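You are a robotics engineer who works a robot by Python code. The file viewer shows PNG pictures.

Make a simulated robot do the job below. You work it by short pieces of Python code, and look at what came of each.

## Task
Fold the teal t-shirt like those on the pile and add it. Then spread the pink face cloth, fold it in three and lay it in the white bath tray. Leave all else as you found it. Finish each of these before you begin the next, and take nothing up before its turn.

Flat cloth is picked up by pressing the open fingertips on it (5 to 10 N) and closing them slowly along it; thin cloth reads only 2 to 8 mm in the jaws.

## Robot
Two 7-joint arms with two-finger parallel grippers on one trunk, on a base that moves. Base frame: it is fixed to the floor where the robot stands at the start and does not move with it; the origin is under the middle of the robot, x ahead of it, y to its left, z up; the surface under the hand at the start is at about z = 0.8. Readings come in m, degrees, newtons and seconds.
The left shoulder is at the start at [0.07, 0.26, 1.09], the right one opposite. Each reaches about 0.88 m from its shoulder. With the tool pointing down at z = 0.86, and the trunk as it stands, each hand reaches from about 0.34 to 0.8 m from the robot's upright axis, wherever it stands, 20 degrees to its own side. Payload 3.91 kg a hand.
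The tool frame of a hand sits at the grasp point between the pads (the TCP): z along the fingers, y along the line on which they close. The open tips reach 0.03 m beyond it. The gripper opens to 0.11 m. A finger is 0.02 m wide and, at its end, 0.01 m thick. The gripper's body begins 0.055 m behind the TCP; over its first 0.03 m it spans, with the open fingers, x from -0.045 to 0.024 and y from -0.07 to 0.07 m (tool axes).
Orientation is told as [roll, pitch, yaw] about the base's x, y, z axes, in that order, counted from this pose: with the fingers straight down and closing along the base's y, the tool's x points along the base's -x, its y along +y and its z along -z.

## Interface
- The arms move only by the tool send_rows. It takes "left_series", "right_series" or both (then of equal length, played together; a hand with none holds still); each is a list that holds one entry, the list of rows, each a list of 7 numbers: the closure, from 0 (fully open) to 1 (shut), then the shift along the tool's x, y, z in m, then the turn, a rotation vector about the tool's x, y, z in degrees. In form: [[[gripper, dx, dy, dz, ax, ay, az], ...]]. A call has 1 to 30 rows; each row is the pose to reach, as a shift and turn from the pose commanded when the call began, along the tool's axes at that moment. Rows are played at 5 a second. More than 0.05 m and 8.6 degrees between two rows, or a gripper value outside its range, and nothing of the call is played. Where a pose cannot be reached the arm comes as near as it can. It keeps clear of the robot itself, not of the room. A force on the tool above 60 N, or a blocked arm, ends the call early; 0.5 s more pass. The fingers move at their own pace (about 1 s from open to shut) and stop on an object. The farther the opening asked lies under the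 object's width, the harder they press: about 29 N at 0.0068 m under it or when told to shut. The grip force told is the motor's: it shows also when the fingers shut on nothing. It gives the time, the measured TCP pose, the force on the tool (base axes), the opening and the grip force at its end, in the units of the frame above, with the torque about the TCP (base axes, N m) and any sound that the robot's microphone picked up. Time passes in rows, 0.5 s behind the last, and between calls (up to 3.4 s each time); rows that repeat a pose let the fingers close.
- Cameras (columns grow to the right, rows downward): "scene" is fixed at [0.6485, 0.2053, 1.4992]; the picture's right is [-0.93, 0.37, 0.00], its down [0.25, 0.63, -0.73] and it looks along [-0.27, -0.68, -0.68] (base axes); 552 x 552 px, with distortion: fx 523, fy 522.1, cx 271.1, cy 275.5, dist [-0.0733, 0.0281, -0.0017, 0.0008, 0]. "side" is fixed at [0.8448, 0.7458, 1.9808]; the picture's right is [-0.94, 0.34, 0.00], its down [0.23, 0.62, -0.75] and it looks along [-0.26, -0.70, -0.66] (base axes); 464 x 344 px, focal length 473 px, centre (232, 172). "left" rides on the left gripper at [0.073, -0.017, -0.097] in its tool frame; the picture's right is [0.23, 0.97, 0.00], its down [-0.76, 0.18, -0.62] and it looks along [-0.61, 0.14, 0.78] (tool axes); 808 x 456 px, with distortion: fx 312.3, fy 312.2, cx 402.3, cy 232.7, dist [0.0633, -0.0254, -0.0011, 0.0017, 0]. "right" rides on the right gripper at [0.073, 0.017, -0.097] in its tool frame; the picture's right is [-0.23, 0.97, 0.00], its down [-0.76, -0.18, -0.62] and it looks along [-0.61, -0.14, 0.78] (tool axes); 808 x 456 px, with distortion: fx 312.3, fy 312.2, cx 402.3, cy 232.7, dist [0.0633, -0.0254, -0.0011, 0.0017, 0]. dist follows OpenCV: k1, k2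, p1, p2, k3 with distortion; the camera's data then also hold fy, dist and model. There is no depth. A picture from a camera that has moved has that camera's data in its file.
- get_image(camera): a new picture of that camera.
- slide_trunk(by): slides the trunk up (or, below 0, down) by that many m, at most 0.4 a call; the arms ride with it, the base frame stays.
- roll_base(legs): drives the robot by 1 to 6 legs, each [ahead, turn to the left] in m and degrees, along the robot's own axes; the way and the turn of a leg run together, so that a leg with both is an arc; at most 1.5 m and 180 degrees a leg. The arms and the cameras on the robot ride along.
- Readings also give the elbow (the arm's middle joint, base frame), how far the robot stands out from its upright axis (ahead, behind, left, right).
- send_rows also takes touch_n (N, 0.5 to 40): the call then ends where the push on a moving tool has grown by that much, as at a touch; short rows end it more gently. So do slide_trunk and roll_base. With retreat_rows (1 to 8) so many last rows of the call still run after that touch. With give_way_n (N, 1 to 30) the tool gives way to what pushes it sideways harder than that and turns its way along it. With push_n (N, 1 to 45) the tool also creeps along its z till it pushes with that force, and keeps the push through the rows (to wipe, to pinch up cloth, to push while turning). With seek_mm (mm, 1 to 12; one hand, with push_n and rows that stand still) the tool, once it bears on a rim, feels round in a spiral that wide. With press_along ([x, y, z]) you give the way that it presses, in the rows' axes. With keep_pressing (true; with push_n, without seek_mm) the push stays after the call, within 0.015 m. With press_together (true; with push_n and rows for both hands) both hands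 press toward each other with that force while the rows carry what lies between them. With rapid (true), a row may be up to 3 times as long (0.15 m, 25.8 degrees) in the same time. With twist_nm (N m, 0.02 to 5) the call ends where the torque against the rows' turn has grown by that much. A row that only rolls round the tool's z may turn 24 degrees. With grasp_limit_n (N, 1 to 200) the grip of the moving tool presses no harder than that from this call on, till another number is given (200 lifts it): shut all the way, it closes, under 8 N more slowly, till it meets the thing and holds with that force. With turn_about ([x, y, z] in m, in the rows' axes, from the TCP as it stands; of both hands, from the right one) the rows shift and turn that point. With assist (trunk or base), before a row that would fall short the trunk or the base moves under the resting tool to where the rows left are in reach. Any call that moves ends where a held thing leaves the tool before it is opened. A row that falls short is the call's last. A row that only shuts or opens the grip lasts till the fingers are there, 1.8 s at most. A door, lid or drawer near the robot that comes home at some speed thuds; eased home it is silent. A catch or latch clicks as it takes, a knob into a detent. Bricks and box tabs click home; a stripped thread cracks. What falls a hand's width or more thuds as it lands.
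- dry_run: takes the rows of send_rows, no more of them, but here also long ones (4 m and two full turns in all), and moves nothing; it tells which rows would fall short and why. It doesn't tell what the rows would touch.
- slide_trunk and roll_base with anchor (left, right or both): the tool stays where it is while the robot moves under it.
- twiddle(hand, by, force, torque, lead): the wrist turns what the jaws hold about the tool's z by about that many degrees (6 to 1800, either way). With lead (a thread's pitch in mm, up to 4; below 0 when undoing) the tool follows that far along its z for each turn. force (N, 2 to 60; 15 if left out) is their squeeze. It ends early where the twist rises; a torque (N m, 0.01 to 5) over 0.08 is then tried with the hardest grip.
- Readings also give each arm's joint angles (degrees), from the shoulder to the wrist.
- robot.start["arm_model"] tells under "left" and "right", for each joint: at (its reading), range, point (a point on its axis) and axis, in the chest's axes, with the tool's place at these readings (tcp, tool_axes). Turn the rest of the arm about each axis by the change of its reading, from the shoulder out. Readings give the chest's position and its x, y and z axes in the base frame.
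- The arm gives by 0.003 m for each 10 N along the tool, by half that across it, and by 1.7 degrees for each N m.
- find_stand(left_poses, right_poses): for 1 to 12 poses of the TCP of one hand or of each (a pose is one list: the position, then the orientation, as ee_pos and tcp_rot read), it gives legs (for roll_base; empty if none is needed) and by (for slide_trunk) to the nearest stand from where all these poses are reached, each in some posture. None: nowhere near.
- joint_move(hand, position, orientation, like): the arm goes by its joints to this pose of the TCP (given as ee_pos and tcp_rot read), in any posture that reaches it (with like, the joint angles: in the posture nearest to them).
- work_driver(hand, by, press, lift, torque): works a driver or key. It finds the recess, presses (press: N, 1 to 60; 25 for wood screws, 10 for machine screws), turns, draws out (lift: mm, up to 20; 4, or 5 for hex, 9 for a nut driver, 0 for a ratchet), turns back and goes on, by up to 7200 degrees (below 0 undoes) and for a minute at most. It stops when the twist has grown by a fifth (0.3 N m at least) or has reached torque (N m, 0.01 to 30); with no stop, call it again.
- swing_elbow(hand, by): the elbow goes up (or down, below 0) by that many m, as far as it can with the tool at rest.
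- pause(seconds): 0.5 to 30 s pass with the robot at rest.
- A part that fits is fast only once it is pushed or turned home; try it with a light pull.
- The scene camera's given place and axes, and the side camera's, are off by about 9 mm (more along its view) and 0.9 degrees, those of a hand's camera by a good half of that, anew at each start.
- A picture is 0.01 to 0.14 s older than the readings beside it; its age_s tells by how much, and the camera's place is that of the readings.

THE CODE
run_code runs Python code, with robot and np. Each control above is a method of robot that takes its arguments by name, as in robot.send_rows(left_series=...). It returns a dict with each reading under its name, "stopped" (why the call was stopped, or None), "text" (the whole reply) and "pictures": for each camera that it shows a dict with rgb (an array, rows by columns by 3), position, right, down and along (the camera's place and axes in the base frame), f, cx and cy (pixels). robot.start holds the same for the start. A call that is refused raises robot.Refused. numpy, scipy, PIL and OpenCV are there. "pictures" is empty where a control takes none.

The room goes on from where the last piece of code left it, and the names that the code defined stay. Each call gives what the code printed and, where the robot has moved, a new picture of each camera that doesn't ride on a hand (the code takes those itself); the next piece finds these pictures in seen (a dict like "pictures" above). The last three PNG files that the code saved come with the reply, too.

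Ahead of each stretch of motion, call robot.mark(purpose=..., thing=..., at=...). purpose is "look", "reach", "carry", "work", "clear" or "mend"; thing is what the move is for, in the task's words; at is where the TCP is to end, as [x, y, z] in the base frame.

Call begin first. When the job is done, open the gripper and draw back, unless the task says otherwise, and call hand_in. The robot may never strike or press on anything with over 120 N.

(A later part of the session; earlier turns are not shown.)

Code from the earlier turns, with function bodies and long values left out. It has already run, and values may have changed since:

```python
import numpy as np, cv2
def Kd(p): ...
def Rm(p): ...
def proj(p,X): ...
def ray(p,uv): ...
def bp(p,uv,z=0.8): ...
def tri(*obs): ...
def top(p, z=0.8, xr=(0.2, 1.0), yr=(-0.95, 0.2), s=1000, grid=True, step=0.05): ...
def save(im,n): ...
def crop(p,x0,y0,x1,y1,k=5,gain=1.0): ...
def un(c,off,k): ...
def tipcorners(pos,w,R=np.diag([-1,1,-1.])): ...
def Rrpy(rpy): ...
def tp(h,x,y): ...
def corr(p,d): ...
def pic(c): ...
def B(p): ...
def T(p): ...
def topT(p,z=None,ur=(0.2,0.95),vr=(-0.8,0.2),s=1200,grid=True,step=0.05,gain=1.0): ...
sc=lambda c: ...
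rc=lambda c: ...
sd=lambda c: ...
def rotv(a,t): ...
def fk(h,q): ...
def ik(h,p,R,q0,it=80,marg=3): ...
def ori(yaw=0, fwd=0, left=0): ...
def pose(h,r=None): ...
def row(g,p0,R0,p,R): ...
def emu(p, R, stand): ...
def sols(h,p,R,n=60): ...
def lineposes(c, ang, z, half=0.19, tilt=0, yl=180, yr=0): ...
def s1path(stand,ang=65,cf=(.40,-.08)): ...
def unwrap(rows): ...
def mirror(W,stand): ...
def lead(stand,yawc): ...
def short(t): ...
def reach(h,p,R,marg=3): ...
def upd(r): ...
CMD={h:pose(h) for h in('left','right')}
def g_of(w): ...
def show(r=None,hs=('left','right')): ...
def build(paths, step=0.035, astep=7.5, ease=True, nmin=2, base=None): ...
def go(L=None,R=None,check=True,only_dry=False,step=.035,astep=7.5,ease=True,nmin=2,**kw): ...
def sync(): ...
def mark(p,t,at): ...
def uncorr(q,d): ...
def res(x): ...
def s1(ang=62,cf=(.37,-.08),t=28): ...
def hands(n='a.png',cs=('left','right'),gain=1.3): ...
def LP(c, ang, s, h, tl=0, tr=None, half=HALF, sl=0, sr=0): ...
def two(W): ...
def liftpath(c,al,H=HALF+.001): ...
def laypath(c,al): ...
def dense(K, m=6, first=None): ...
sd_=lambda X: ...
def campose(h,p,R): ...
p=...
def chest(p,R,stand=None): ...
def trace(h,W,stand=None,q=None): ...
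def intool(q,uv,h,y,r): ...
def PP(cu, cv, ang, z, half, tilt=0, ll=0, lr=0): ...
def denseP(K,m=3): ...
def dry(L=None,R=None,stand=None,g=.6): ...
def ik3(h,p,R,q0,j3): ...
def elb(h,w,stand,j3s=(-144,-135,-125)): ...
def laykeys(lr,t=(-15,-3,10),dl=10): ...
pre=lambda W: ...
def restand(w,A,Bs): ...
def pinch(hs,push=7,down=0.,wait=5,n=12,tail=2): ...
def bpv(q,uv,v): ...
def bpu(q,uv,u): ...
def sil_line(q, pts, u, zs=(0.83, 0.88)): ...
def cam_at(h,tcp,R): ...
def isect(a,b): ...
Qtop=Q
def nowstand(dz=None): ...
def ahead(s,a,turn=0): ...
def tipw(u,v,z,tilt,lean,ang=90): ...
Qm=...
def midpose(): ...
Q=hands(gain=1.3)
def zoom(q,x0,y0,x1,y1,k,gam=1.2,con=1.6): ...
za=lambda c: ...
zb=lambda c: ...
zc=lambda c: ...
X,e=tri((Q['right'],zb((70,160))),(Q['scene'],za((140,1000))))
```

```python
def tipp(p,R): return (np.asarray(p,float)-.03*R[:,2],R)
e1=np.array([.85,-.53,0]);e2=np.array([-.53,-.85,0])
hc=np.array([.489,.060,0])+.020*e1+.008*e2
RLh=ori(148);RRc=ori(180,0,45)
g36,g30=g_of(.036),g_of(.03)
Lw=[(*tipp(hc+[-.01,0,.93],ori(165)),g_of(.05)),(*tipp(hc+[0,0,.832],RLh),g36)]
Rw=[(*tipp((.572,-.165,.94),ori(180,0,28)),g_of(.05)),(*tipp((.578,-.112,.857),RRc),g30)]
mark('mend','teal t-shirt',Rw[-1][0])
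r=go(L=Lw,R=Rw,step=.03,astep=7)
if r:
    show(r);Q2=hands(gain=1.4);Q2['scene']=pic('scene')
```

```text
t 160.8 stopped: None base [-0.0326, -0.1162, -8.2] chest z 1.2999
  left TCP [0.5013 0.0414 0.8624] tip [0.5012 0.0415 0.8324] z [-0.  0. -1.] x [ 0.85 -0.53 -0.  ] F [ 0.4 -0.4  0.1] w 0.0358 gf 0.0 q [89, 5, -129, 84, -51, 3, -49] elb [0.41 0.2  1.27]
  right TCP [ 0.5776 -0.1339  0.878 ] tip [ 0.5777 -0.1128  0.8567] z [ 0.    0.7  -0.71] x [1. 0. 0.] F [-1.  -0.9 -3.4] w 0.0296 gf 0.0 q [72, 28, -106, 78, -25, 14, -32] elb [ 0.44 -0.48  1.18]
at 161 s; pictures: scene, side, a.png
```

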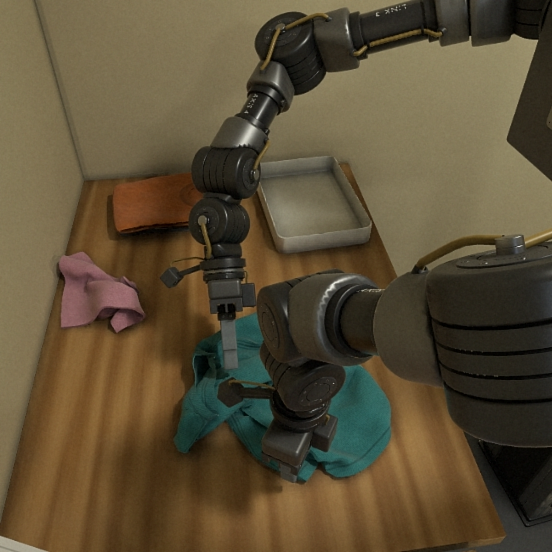

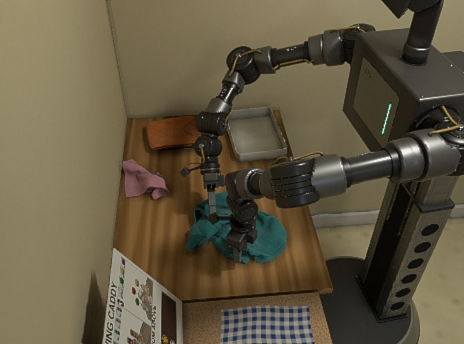

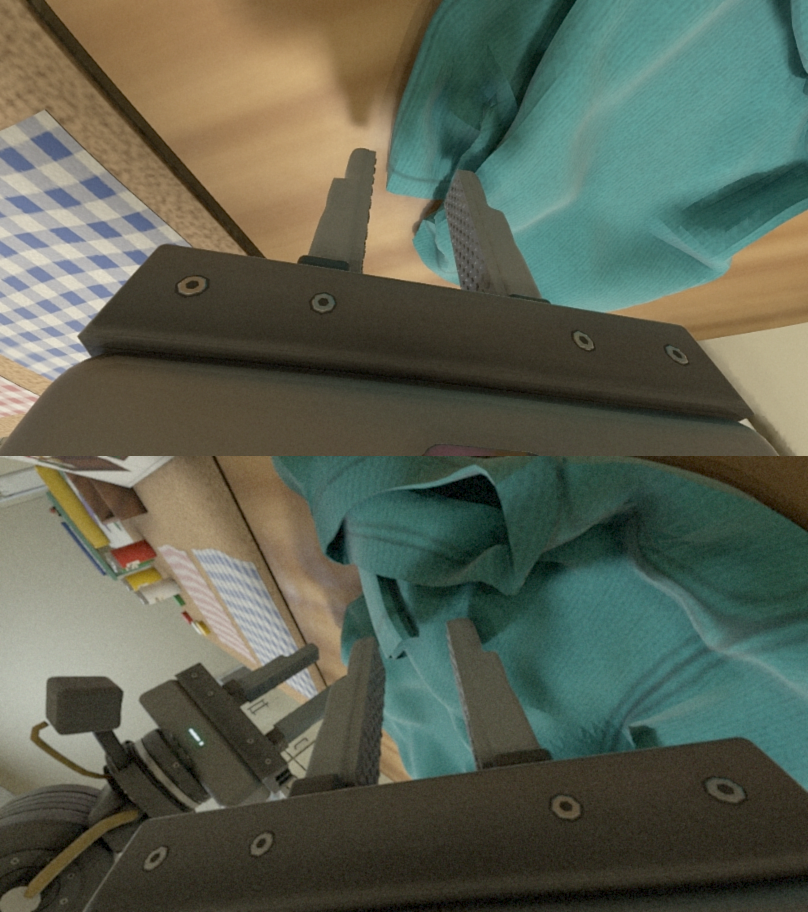

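```python
import inspect
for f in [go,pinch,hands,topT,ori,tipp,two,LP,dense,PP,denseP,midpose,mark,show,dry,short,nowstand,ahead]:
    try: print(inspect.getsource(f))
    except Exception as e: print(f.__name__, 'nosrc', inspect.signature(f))
Q=hands('h')
p=pic('scene'); save(p['rgb'],'sc')
```

```text
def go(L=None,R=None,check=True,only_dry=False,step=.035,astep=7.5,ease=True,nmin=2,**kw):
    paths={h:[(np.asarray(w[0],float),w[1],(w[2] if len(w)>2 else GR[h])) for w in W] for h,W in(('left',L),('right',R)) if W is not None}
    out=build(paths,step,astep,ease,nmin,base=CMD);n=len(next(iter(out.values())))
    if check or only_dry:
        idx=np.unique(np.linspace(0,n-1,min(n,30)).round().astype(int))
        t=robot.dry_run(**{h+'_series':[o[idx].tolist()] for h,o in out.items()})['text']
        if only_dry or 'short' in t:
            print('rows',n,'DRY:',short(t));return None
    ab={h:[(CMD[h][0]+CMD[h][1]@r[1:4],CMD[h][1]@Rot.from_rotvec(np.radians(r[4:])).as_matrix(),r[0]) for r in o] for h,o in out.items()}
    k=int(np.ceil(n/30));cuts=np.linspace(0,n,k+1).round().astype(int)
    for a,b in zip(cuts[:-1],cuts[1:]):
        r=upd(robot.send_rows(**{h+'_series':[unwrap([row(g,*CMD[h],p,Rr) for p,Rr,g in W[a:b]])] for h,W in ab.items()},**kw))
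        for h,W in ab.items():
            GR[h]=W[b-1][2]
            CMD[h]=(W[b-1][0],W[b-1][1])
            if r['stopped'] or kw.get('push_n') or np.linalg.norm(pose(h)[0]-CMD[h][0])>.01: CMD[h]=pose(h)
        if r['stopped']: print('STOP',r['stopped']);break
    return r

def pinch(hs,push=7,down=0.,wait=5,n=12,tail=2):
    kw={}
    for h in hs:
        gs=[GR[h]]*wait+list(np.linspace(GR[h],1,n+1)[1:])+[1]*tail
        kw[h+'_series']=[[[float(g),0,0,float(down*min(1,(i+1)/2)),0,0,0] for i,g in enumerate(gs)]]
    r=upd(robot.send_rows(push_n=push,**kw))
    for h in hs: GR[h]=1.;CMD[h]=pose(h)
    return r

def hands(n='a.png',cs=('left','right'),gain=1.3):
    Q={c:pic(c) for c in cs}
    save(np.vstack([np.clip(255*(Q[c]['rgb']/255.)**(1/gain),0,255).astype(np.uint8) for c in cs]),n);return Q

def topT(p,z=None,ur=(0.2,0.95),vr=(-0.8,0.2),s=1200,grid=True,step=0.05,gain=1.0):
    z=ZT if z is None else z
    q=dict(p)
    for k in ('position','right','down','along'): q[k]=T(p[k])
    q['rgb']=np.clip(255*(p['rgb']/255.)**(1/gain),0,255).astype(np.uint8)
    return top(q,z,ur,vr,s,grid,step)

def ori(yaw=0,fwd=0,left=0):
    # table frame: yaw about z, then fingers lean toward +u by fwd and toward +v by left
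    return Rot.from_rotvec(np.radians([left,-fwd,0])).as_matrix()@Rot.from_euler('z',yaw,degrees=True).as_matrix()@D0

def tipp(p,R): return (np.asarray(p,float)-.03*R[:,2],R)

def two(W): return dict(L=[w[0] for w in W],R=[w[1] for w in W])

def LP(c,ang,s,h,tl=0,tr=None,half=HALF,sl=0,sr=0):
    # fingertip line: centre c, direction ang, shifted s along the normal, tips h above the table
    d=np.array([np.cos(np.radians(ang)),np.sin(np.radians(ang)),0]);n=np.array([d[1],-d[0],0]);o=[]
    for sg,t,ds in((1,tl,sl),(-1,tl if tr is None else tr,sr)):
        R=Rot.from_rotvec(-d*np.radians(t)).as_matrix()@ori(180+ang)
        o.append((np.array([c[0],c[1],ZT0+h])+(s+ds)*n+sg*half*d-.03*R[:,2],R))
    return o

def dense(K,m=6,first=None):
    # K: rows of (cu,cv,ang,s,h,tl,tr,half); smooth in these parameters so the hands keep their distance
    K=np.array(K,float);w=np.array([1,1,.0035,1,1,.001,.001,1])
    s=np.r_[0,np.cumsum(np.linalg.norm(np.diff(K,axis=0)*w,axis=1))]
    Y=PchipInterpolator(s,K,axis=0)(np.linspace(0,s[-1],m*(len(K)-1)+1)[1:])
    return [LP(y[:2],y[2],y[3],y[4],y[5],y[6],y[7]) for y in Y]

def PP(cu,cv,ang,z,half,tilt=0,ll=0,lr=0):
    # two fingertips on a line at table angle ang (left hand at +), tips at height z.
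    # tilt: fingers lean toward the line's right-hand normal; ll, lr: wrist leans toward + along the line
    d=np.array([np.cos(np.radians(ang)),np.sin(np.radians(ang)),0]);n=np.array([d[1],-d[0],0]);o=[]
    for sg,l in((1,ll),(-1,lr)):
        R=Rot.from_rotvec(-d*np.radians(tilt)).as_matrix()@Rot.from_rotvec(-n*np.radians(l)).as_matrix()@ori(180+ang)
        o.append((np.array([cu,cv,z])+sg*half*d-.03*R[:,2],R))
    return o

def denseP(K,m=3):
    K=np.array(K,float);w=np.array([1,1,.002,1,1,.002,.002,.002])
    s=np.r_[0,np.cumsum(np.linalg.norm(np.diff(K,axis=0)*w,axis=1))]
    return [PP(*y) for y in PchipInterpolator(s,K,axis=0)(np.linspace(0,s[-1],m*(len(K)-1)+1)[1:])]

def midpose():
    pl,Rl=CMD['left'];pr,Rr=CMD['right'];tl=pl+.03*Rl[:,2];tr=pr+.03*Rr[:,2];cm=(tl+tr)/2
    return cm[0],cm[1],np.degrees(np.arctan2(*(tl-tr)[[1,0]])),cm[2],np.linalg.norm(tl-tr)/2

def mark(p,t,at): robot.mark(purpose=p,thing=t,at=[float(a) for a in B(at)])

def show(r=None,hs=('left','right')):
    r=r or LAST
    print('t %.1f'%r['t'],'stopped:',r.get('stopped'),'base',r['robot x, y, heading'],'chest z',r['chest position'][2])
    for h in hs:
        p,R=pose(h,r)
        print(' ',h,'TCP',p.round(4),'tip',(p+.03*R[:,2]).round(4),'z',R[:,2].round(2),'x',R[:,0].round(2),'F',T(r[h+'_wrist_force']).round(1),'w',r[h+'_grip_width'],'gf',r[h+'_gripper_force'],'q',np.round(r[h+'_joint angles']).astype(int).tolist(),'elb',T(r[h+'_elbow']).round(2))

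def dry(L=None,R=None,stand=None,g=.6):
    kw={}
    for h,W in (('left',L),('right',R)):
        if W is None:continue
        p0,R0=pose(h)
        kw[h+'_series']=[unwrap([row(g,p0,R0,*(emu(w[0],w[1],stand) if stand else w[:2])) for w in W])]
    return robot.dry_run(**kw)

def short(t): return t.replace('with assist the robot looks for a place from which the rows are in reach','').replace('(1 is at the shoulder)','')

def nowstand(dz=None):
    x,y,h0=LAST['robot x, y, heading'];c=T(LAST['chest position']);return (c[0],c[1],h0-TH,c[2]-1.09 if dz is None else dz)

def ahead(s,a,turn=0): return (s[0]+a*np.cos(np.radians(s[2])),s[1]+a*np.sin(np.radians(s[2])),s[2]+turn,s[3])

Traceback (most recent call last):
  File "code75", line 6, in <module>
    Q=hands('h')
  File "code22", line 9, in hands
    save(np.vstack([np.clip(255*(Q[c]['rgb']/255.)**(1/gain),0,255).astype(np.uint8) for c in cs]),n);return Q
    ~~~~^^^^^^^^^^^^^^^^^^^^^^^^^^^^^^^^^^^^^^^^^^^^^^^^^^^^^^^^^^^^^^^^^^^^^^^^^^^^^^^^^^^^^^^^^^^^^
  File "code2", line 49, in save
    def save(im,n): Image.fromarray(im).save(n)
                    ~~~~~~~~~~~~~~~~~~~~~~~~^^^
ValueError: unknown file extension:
at 161 s; pictures: none, as the robot has not moved
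```

```python
Q=hands('h.png')
p=pic('scene'); save(p['rgb'],'sc.png')
s=pic('side'); 
show()
```

```text
t 160.8 stopped: None base [-0.0326, -0.1162, -8.2] chest z 1.2999
  left TCP [0.5013 0.0414 0.8624] tip [0.5012 0.0415 0.8324] z [-0.  0. -1.] x [ 0.85 -0.53 -0.  ] F [ 0.4 -0.4  0.1] w 0.0358 gf 0.0 q [89, 5, -129, 84, -51, 3, -49] elb [0.41 0.2  1.27]
  right TCP [ 0.5776 -0.1339  0.878 ] tip [ 0.5777 -0.1128  0.8567] z [ 0.    0.7  -0.71] x [1. 0. 0.] F [-1.  -0.9 -3.4] w 0.0296 gf 0.0 q [72, 28, -106, 78, -25, 14, -32] elb [ 0.44 -0.48  1.18]
at 161 s; pictures: h.png, sc.png
```

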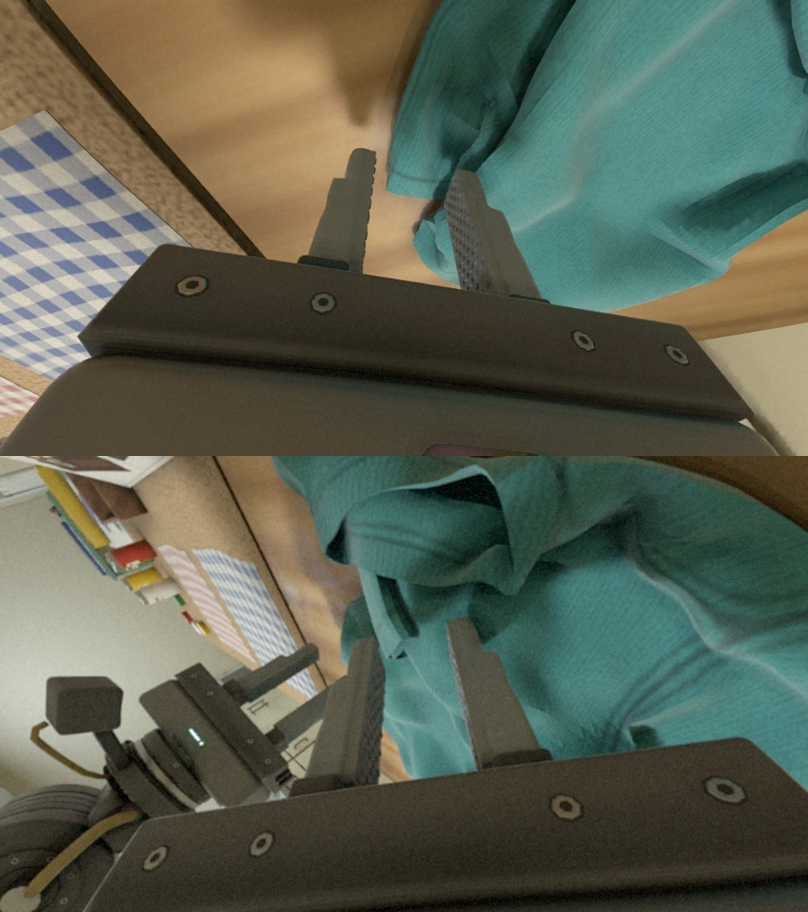

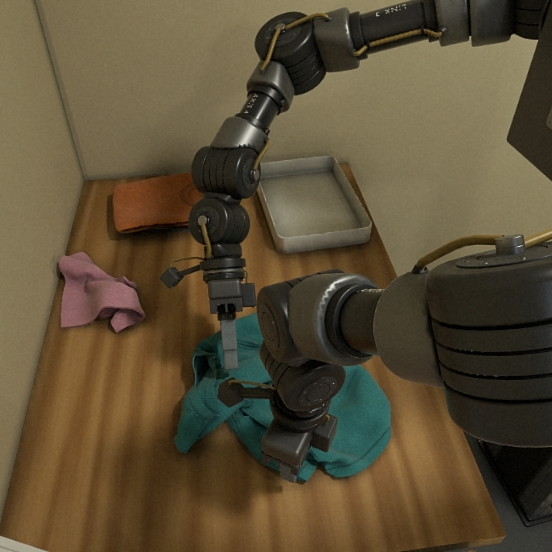

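```python
q=Q['right']
im=zoom(q,300,0,620,300,3,gam=1.6,con=2.2)
def pj(q,X): return proj(q,B(np.array(X,float)))
for X,c in [((0.577,-0.100,0.851),(255,0,0)),((0.578,-0.113,0.857),(255,255,0)),((0.578,-0.072,0.855),(255,0,255))]:
    uv=pj(q,X); print(X,uv)
    cv2.circle(im,(int((uv[0]-300+.5)*3),int((uv[1]+.5)*3)),4,c,1)
save(im,'a.png')
q=Q['left']
save(zoom(q,560,0,808,250,3,gam=1.2,con=1.6),'b.png')
```

```text
(0.577, -0.1, 0.851) [404.16678039 185.42656892]
(0.578, -0.113, 0.857) [414.58764026 196.32767563]
(0.578, -0.072, 0.855) [362.40145681 176.41505885]
at 161 s; pictures: a.png, b.png
```

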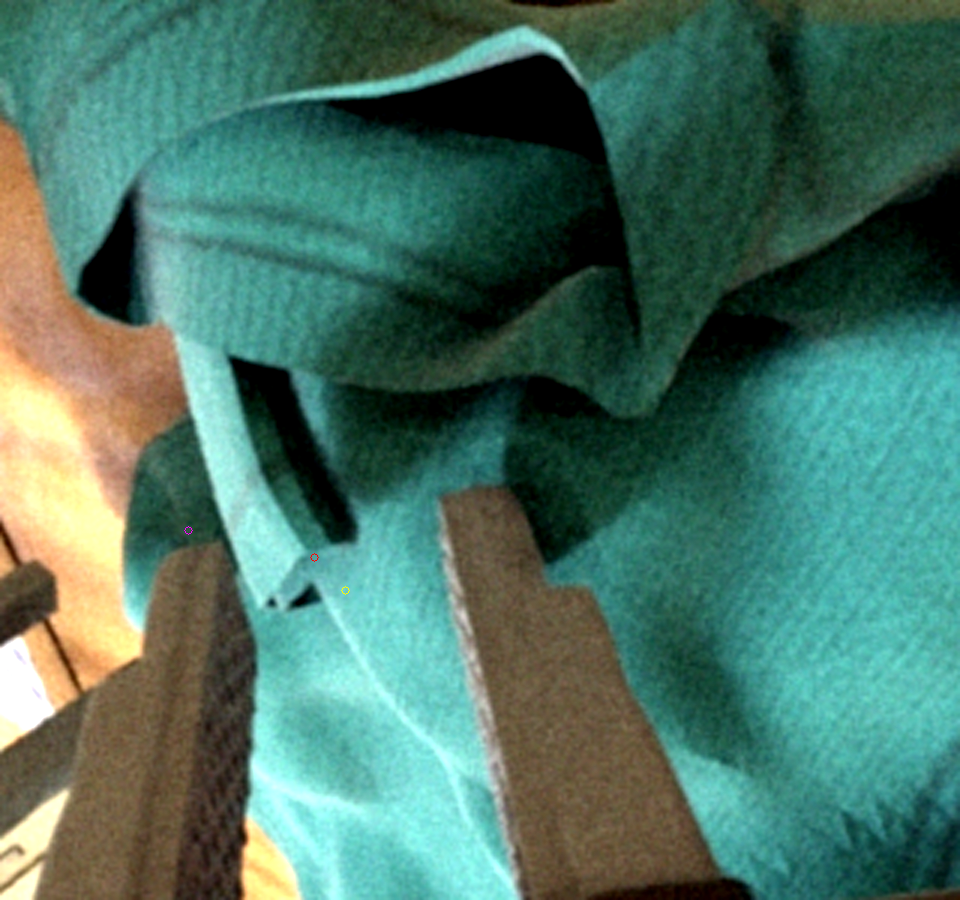

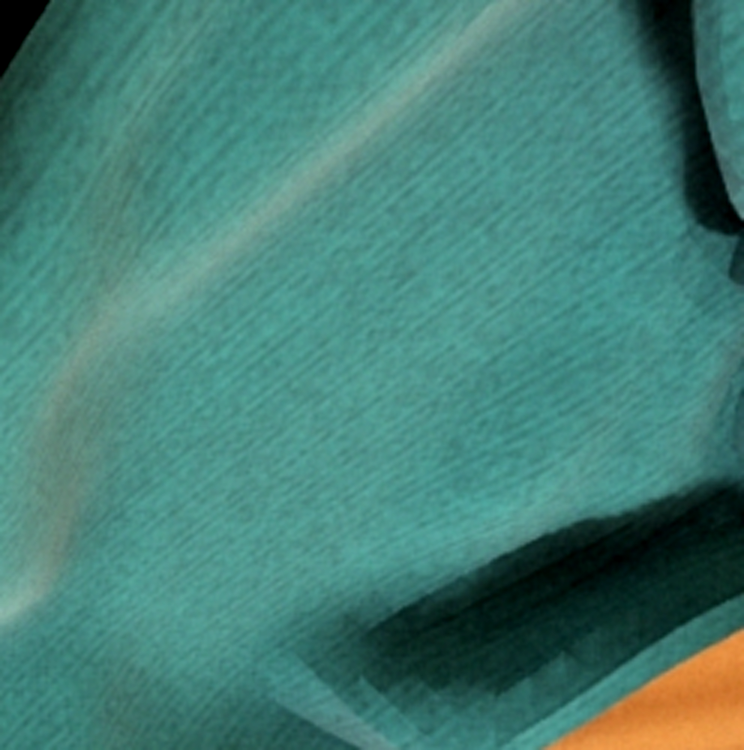

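```python
q=Q['right']
uv=un((280,603),(300,0),3)
for z in (.845,.85,.855,.86,.865,.87,.875): print(z,T(bp(q,uv,z)).round(4))
print('cam',T(q['position']))
P,R=CMD['right']
for sg in(1,-1):
    for dx in (-.01,.01):
        X=P+R@np.array([dx,sg*.0148,.03]); print(sg,dx,X.round(4),(pj(q,X)-[300,0])*3)
s=pic('side')
for nm,c in(('side',s),('scene',p),('left',Q['left'])): print(nm,pj(c,(0.577,-0.100,0.851)))
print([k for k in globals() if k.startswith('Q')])
```

```text
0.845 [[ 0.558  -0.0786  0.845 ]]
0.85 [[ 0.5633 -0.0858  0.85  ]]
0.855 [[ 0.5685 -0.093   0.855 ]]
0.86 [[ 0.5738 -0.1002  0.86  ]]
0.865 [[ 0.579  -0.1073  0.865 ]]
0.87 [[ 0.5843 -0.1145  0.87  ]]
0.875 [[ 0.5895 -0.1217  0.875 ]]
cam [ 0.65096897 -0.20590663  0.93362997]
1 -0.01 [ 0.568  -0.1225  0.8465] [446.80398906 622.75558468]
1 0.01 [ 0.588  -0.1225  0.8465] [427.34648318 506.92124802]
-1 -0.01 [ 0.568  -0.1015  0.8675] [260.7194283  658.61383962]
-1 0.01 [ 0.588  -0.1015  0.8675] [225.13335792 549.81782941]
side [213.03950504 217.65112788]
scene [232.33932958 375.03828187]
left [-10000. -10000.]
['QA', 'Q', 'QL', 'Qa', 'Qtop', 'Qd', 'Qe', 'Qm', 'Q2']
at 161 s; pictures: none, as the robot has not moved
```

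```python
mark('reach','teal t-shirt (right cuff and hem corner)',(0.578,-0.075,0.854))
r=go(L=[tipp((0.5012,0.0415,0.812),RLh)],R=[tipp((0.578,-0.095,0.8545),RRc),tipp((0.578,-0.075,0.854),RRc)],nmin=4)
show()
Q=hands('h.png')
save(zoom(Q['right'],300,0,620,300,3,gam=1.6,con=2.2),'a.png')
```

```text
Traceback (most recent call last):
  File "code79", line 3, in <module>
    r=go(L=[tipp((0.5012,0.0415,0.812),RLh)],R=[tipp((0.578,-0.095,0.8545),RRc),tipp((0.578,-0.075,0.854),RRc)],nmin=4)
  File "code15", line 39, in go
    out=build(paths,step,astep,ease,nmin,base=CMD);n=len(next(iter(out.values())))
  File "code15", line 23, in build
    d=np.max([np.maximum(np.linalg.norm(np.diff(y[:,1:4],axis=0),axis=1)/step,np.linalg.norm(np.diff(y[:,4:],axis=0),axis=1)/astep) for y in Y.values()],axis=0)
ValueError: setting an array element with a sequence. The requested array has an inhomogeneous shape after 1 dimensions. The detected shape was (2,) + inhomogeneous part.
at 161 s; pictures: none, as the robot has not moved
```

```python
r=go(L=[tipp((0.5012,0.0415,0.822),RLh),tipp((0.5012,0.0415,0.812),RLh)],R=[tipp((0.578,-0.095,0.8545),RRc),tipp((0.578,-0.075,0.854),RRc)],nmin=4)
show()
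Q=hands('h.png')
save(zoom(Q['right'],300,0,620,300,3,gam=1.6,con=2.2),'a.png')
```

```text
t 162.7 stopped: None base [-0.0326, -0.1162, -8.2] chest z 1.2999
  left TCP [0.5014 0.0407 0.8418] tip [0.5013 0.0408 0.8118] z [-0.  0. -1.] x [ 0.85 -0.53 -0.  ] F [ 0.6 -0.4  0.3] w 0.0358 gf 0.0 q [87, 4, -130, 81, -50, 3, -50] elb [0.41 0.2  1.26]
  right TCP [ 0.5775 -0.0971  0.8748] tip [ 0.5776 -0.076   0.8535] z [ 0.    0.7  -0.71] x [ 1. -0.  0.] F [-0.7 -1.1 -3.1] w 0.0296 gf 0.0 q [71, 23, -106, 75, -25, 13, -31] elb [ 0.44 -0.45  1.18]
at 163 s; pictures: scene, side, h.png, a.png
```

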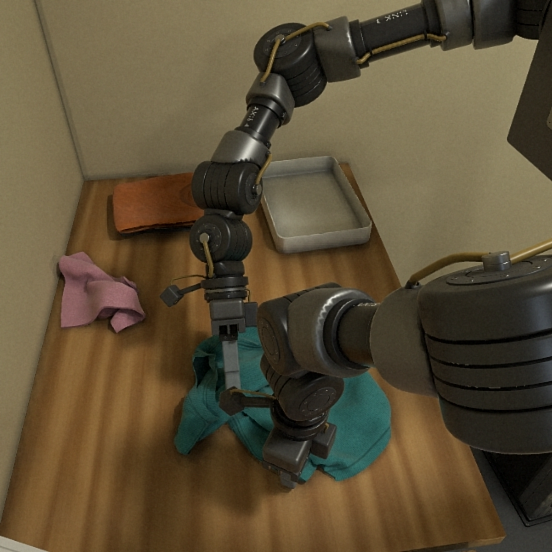

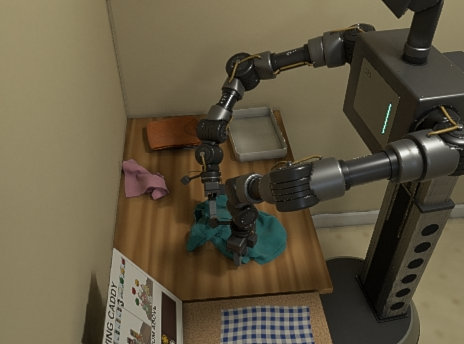

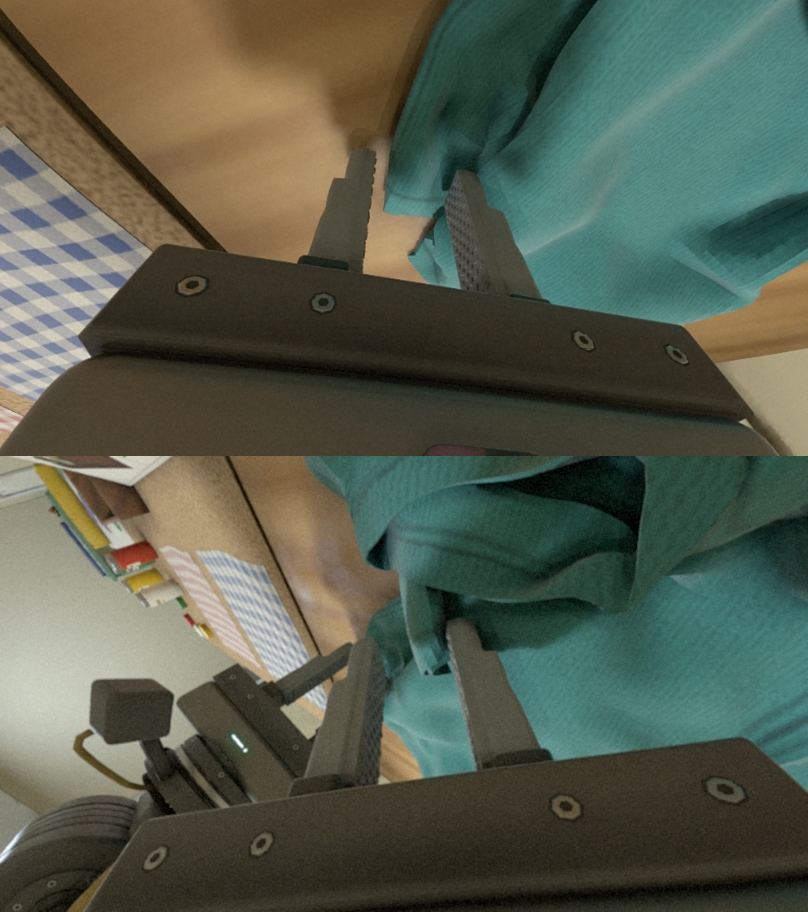

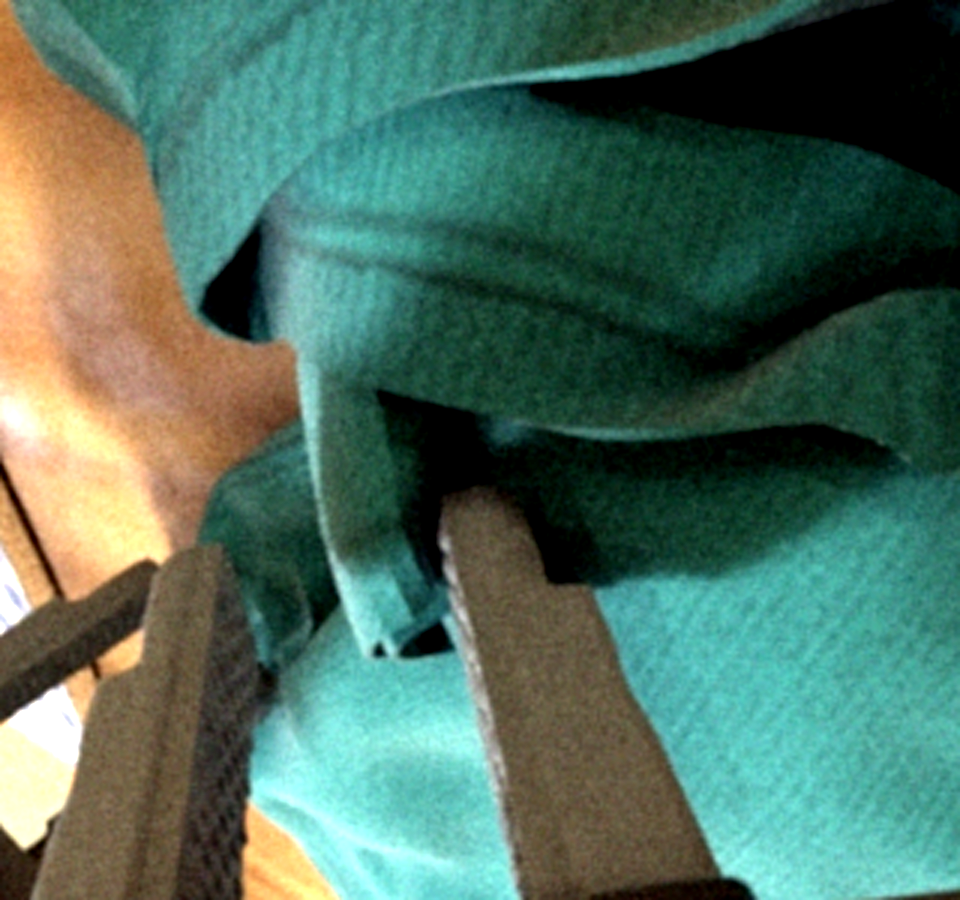

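```python
q2=Q['right']
q1=Q2['right'] if isinstance(Q2,dict) and 'right' in Q2 else None
print(T(q1['position']))
X=tri((q1,un((280,603),(300,0),3)),(q2,un((383,655),(300,0),3)))
print(X)
P,R=pose('right')
X0=X[0] if isinstance(X,tuple) else X
print(T(X0), R.T@(T(X0)-P))
for d in (.10,.11,.12,.13,.14,.15):
    uv=un((383,655),(300,0),3); a=T(bp(q2,uv,0.8))[0]-T(q2['position']); a/=np.linalg.norm(a); Y=T(q2['position'])+d*a
    print(d,Y.round(4),(R.T@(Y-P)).round(4))
```

```text
[ 0.65096897 -0.20590663  0.93362997]
(array([ 0.50324583, -0.18253411,  0.82193775]), [0.00030257112215808694, 0.0003025711221579494])
[ 0.53342103 -0.04513388  0.82193775] [-0.04429951  0.00013567  0.07401878]
0.1 [ 0.5927 -0.1077  0.8769] [ 0.0152  0.0061 -0.0089]
0.11 [ 0.5869 -0.1016  0.8715] [ 0.0093  0.0055 -0.0008]
0.12 [ 0.5811 -0.0955  0.8662] [0.0035 0.0049 0.0073]
0.13 [ 0.5752 -0.0893  0.8608] [-0.0024  0.0043  0.0154]
0.14 [ 0.5694 -0.0832  0.8555] [-0.0082  0.0037  0.0235]
0.15 [ 0.5636 -0.0771  0.8501] [-0.014   0.0031  0.0316]
at 163 s; pictures: none, as the robot has not moved
```

```python
s=pic('side');p=pic('scene')
a=zoom(s,185,185,250,250,10,gam=1.3,con=1.8); b=zoom(p,190,330,290,430,6.5,gam=1.3,con=1.8)
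save(np.hstack([a,b[:650]]),'a.png')
save(np.hstack([zoom(q1,360,120,480,250,6,gam=1.6,con=2.2),zoom(q2,380,120,500,250,6,gam=1.6,con=2.2)]),'b.png')
```

```text
at 163 s; pictures: a.png, b.png
```

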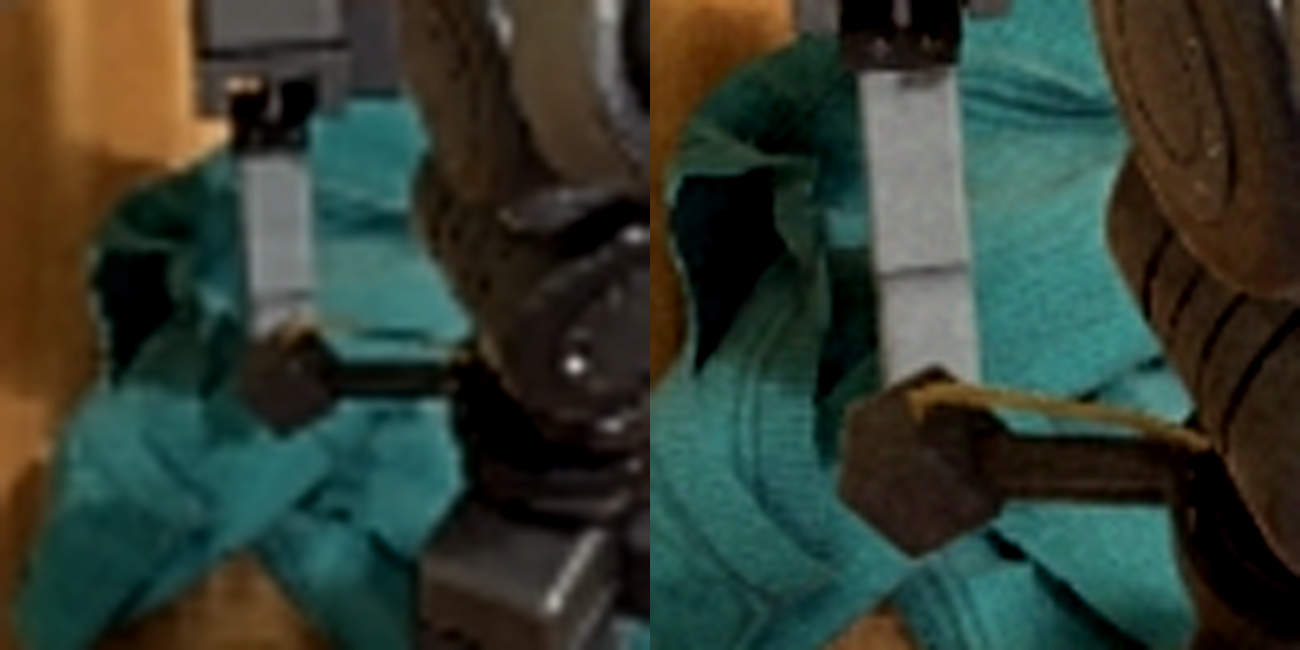

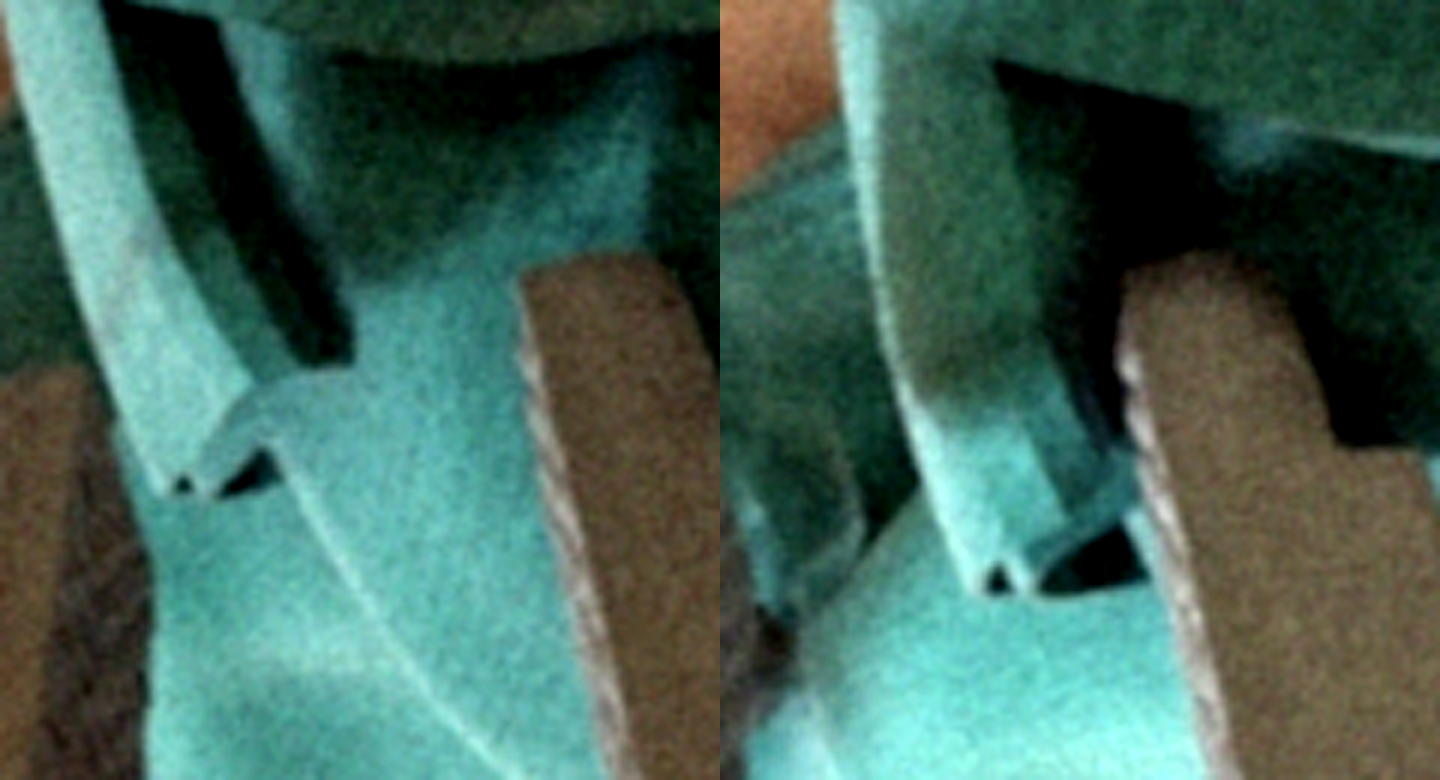

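```python
def t2(a,b):
    X,e=tri((q1,un(a,(360,120),6)),(q2,un((b[0]-720,b[1]),(380,120),6)));X=T(X);print(a,b,X.round(4),'tool',(R.T@(X-P)).round(4),'err',np.round(e[0],4))
t2((182,485),(998,580)); t2((218,495),(1035,595)); t2((265,450),(1128,520)); t2((250,385),(1125,455)); t2((105,5),(997,62)); t2((100,345),(905,400))
print((pj(q2,(0.577,-0.100,0.851))-[380,120])*6+[720,0])
for k in ['Qm','Qe','Qd','Qtop']:
    v=globals()[k]; print(k,type(v),list(v.keys())[:4] if isinstance(v,dict) else None)
    if isinstance(v,dict):
        for c in v:
            if isinstance(v[c],dict): print('  ',c,T(v[c]['position']).round(3),pj(v[c],(0.577,-0.100,0.851)).round(0))
```

```text
(182, 485) (998, 580) [ 0.5378 -0.0481  0.8259] tool [-0.0399 -0.0005  0.0691] err 0.0004
(218, 495) (1035, 595) [ 0.5349 -0.0502  0.8231] tool [-0.0428  0.003   0.0696] err 0.0001
(265, 450) (1128, 520) [ 0.5508 -0.0683  0.8273] tool [-0.0269  0.0129  0.054 ] err 0.0019
(250, 385) (1125, 455) [ 0.5611 -0.0722  0.8302] tool [-0.0166  0.0137  0.0492] err 0.0016
(105, 5) (997, 62) [ 0.6005 -0.0727  0.8361] tool [0.0229 0.0099 0.0447] err 0.0
(100, 345) (905, 400) [ 0.5515 -0.033   0.8205] tool [-0.0262 -0.0074  0.0836] err 0.0015
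[1213.41444698  531.45413933]
Qm <class 'dict'> ['scene', 'side', 'left', 'right']
   scene [0.574 0.37  1.499] [232. 375.]
   side [0.62  0.94  1.981] [213. 218.]
   left [ 0.633 -0.407  1.165] [-10000. -10000.]
   right [ 0.665 -0.566  1.18 ] [-10000. -10000.]
Qe <class 'dict'> ['left', 'right']
   left [ 0.583 -0.438  0.955] [-10000. -10000.]
   right [ 0.612 -0.595  0.953] [-10000. -10000.]
Qd <class 'dict'> ['left', 'right']
   left [ 0.589 -0.439  0.955] [-10000. -10000.]
   right [ 0.619 -0.594  0.956] [-10000. -10000.]
Qtop <class 'dict'> ['left', 'right', 'scene', 'side']
   left [ 0.462 -0.309  1.059] [-10000. -10000.]
   right [ 0.764 -0.655  1.147] [-49. 329.]
   scene [0.574 0.37  1.499] [232. 375.]
   side [0.62  0.94  1.981] [213. 218.]
at 163 s; pictures: none, as the robot has not moved
```

```python
for k,v in list(globals().items()):
    if isinstance(v,dict):
        if 'rgb' in v: print(k,v['rgb'].shape,T(v['position']).round(3),v.get('t'))
        elif any(isinstance(x,dict) and 'rgb' in x for x in v.values()): print(k,[(c,T(x['position']).round(2).tolist()) for c,x in v.items() if isinstance(x,dict) and 'rgb' in x])
save(np.hstack([zoom(Qm['scene'],160,280,410,500,2.4,con=1.3),zoom(Qtop['scene'],160,280,410,500,2.4,con=1.3)]),'a.png')
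```

```text
seen [('scene', [0.57, 0.37, 1.5]), ('side', [0.62, 0.94, 1.98])]
p (552, 552, 3) [0.574 0.37  1.499] None
P0 [('scene', [0.57, 0.37, 1.5]), ('side', [0.62, 0.94, 1.98]), ('left', [0.38, 0.08, 1.16]), ('right', [0.46, -0.34, 1.16])]
q (456, 808, 3) [ 0.651 -0.206  0.934] None
C0 [('scene', [0.57, 0.37, 1.5]), ('side', [0.62, 0.94, 1.98]), ('left', [0.38, 0.07, 1.16]), ('right', [0.46, -0.34, 1.15])]
s (344, 464, 3) [0.62  0.94  1.981] None
P1 [('scene', [0.57, 0.37, 1.5]), ('side', [0.62, 0.94, 1.98]), ('left', [0.54, 0.4, 1.13]), ('right', [0.46, 0.05, 1.09])]
P2 [('scene', [0.57, 0.37, 1.5]), ('side', [0.62, 0.94, 1.98]), ('left', [0.66, -0.11, 1.13]), ('right', [0.36, -0.29, 1.09])]
P3 [('left', [0.74, -0.21, 0.94]), ('right', [0.37, -0.24, 0.93])]
Q [('left', [0.57, 0.02, 0.94]), ('right', [0.65, -0.17, 0.93])]
v [('left', [0.46, -0.31, 1.06]), ('right', [0.76, -0.65, 1.15]), ('scene', [0.57, 0.37, 1.5]), ('side', [0.62, 0.94, 1.98])]
QL [('left', [0.65, -0.06, 1.1]), ('right', [0.13, -0.57, 1.02]), ('scene', [0.57, 0.37, 1.5]), ('side', [0.62, 0.94, 1.98])]
Qa [('left', [0.65, -0.21, 1.15]), ('right', [0.72, -0.53, 1.13]), ('scene', [0.57, 0.37, 1.5]), ('side', [0.62, 0.94, 1.98])]
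qL1 (456, 808, 3) [ 0.755 -0.432  0.967] None
qR1 (456, 808, 3) [ 0.789 -0.59   0.977] None
Qtop [('left', [0.46, -0.31, 1.06]), ('right', [0.76, -0.65, 1.15]), ('scene', [0.57, 0.37, 1.5]), ('side', [0.62, 0.94, 1.98])]
Qd [('left', [0.59, -0.44, 0.95]), ('right', [0.62, -0.59, 0.96])]
Qe [('left', [0.58, -0.44, 0.96]), ('right', [0.61, -0.59, 0.95])]
Qm [('scene', [0.57, 0.37, 1.5]), ('side', [0.62, 0.94, 1.98]), ('left', [0.63, -0.41, 1.17]), ('right', [0.67, -0.57, 1.18])]
Q2 [('left', [0.57, 0.02, 0.96]), ('right', [0.65, -0.21, 0.93]), ('scene', [0.57, 0.37, 1.5])]
q2 (456, 808, 3) [ 0.651 -0.169  0.93 ] None
q1 (456, 808, 3) [ 0.651 -0.206  0.934] None
at 163 s; pictures: a.png
```

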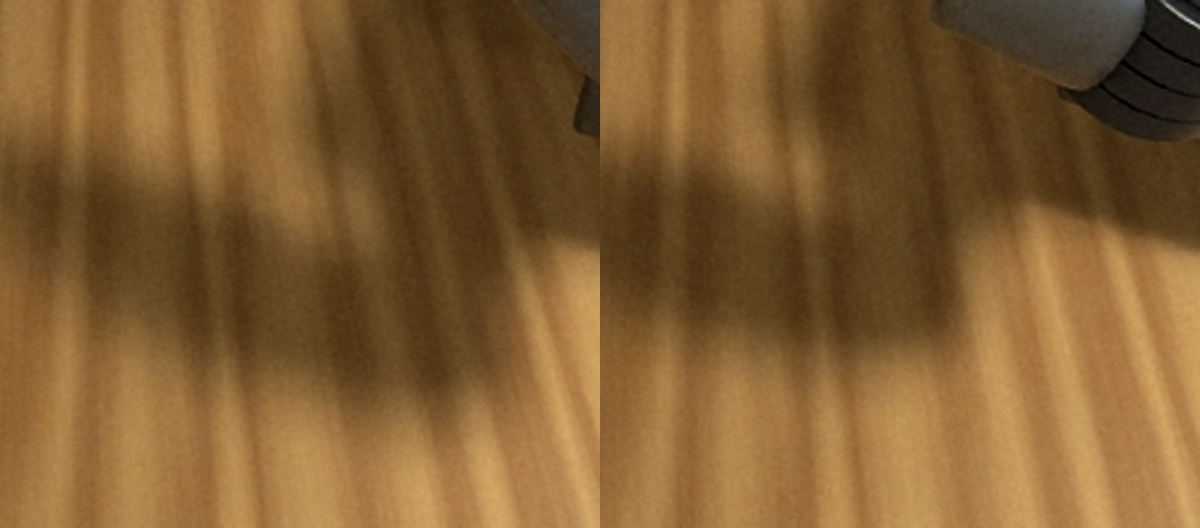

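```python
import os; print([(f,int(os.path.getmtime(f))%100000) for f in os.listdir('.') if f.endswith('.png')])
sc1=Q2['scene']
a=zoom(sc1,190,335,280,425,8,gam=1.3,con=2.0)
for z in (.83,.84,.85):
    X=T(bp(q1,un((255,400),(360,120),6),z))[0]; uv=pj(sc1,X); print(X.round(4),uv.round(1))
    cv2.circle(a,(int((uv[0]-190+.5)*8),int((uv[1]-335+.5)*8)),3,(255,0,0),1)
for X in [(0.5378,-0.0481,0.8259),(0.6005,-0.0727,0.8361)]:
    uv=pj(sc1,X);cv2.circle(a,(int((uv[0]-190+.5)*8),int((uv[1]-335+.5)*8)),3,(255,255,0),1)
b=zoom(p,190,335,280,425,8,gam=1.3,con=2.0)
save(np.hstack([a,b]),'a.png')
```

```text
[('r.png', 50321), ('a.png', 54774), ('c.png', 54513), ('s.png', 50322), ('h.png', 54713), ('sc.png', 54657), ('l.png', 50321), ('tr.png', 50339), ('ts.png', 50338), ('td.png', 50338), ('b.png', 54736)]
[ 0.5571 -0.0709  0.83  ] [247.7 397.9]
[ 0.5661 -0.0839  0.84  ] [240.7 387.4]
[ 0.5752 -0.0969  0.85  ] [233.7 377. ]
at 163 s; pictures: a.png
```

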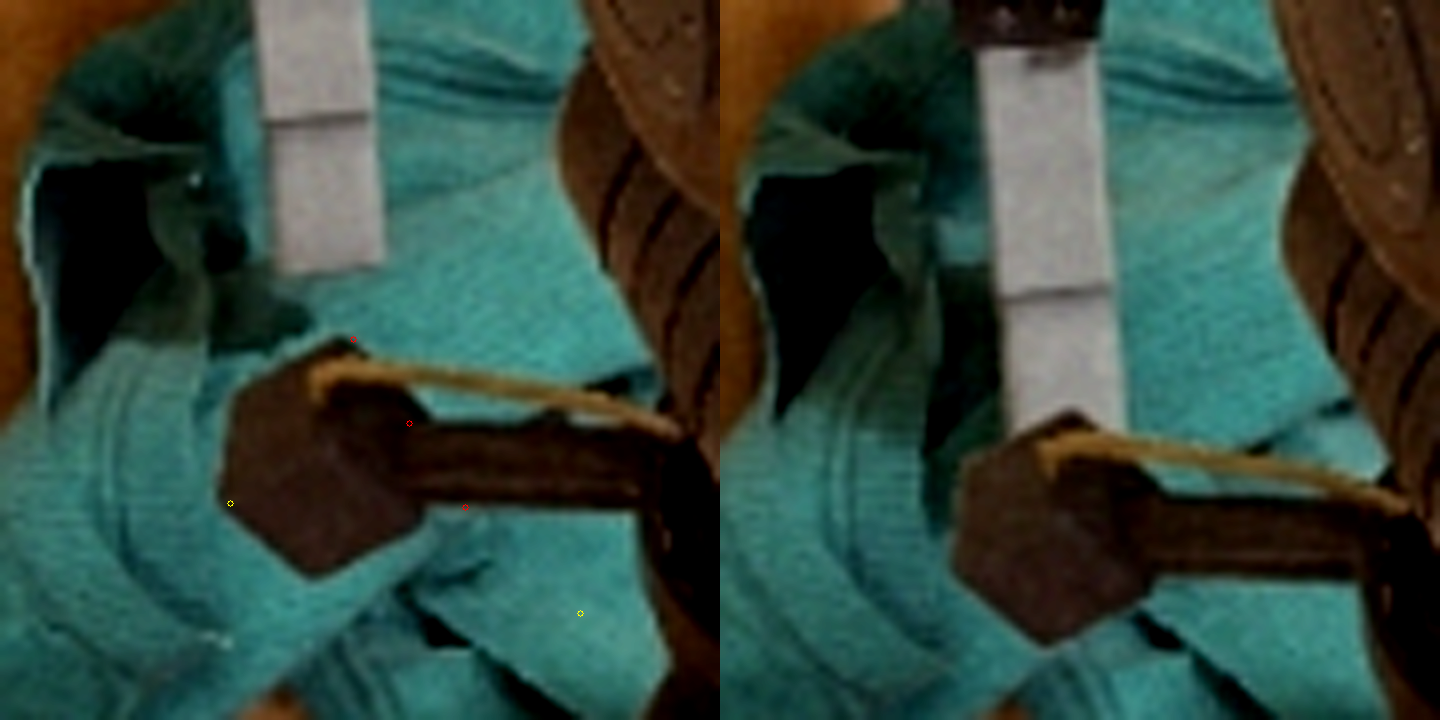

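```python
P,R=CMD['right']
r=go(R=[(P+R@np.array([-.004,0,.015]),R)],nmin=2)
show(hs=('right',))
q3=pic('right');p3=pic('scene')
save(np.hstack([zoom(q2,360,100,500,280,5,gam=1.6,con=2.2),zoom(q3,360,100,500,280,5,gam=1.6,con=2.2)]),'b.png')
```

```text
t 163.6 stopped: None base [-0.0326, -0.1162, -8.2] chest z 1.2999
  right TCP [ 0.5734 -0.0863  0.8646] tip [ 0.5734 -0.0652  0.8433] z [ 0.    0.7  -0.71] x [1. 0. 0.] F [-1.2 -1.2 -2.8] w 0.0296 gf 0.0 q [70, 21, -106, 74, -25, 12, -31] elb [ 0.44 -0.44  1.17]
at 164 s; pictures: scene, side, b.png
```

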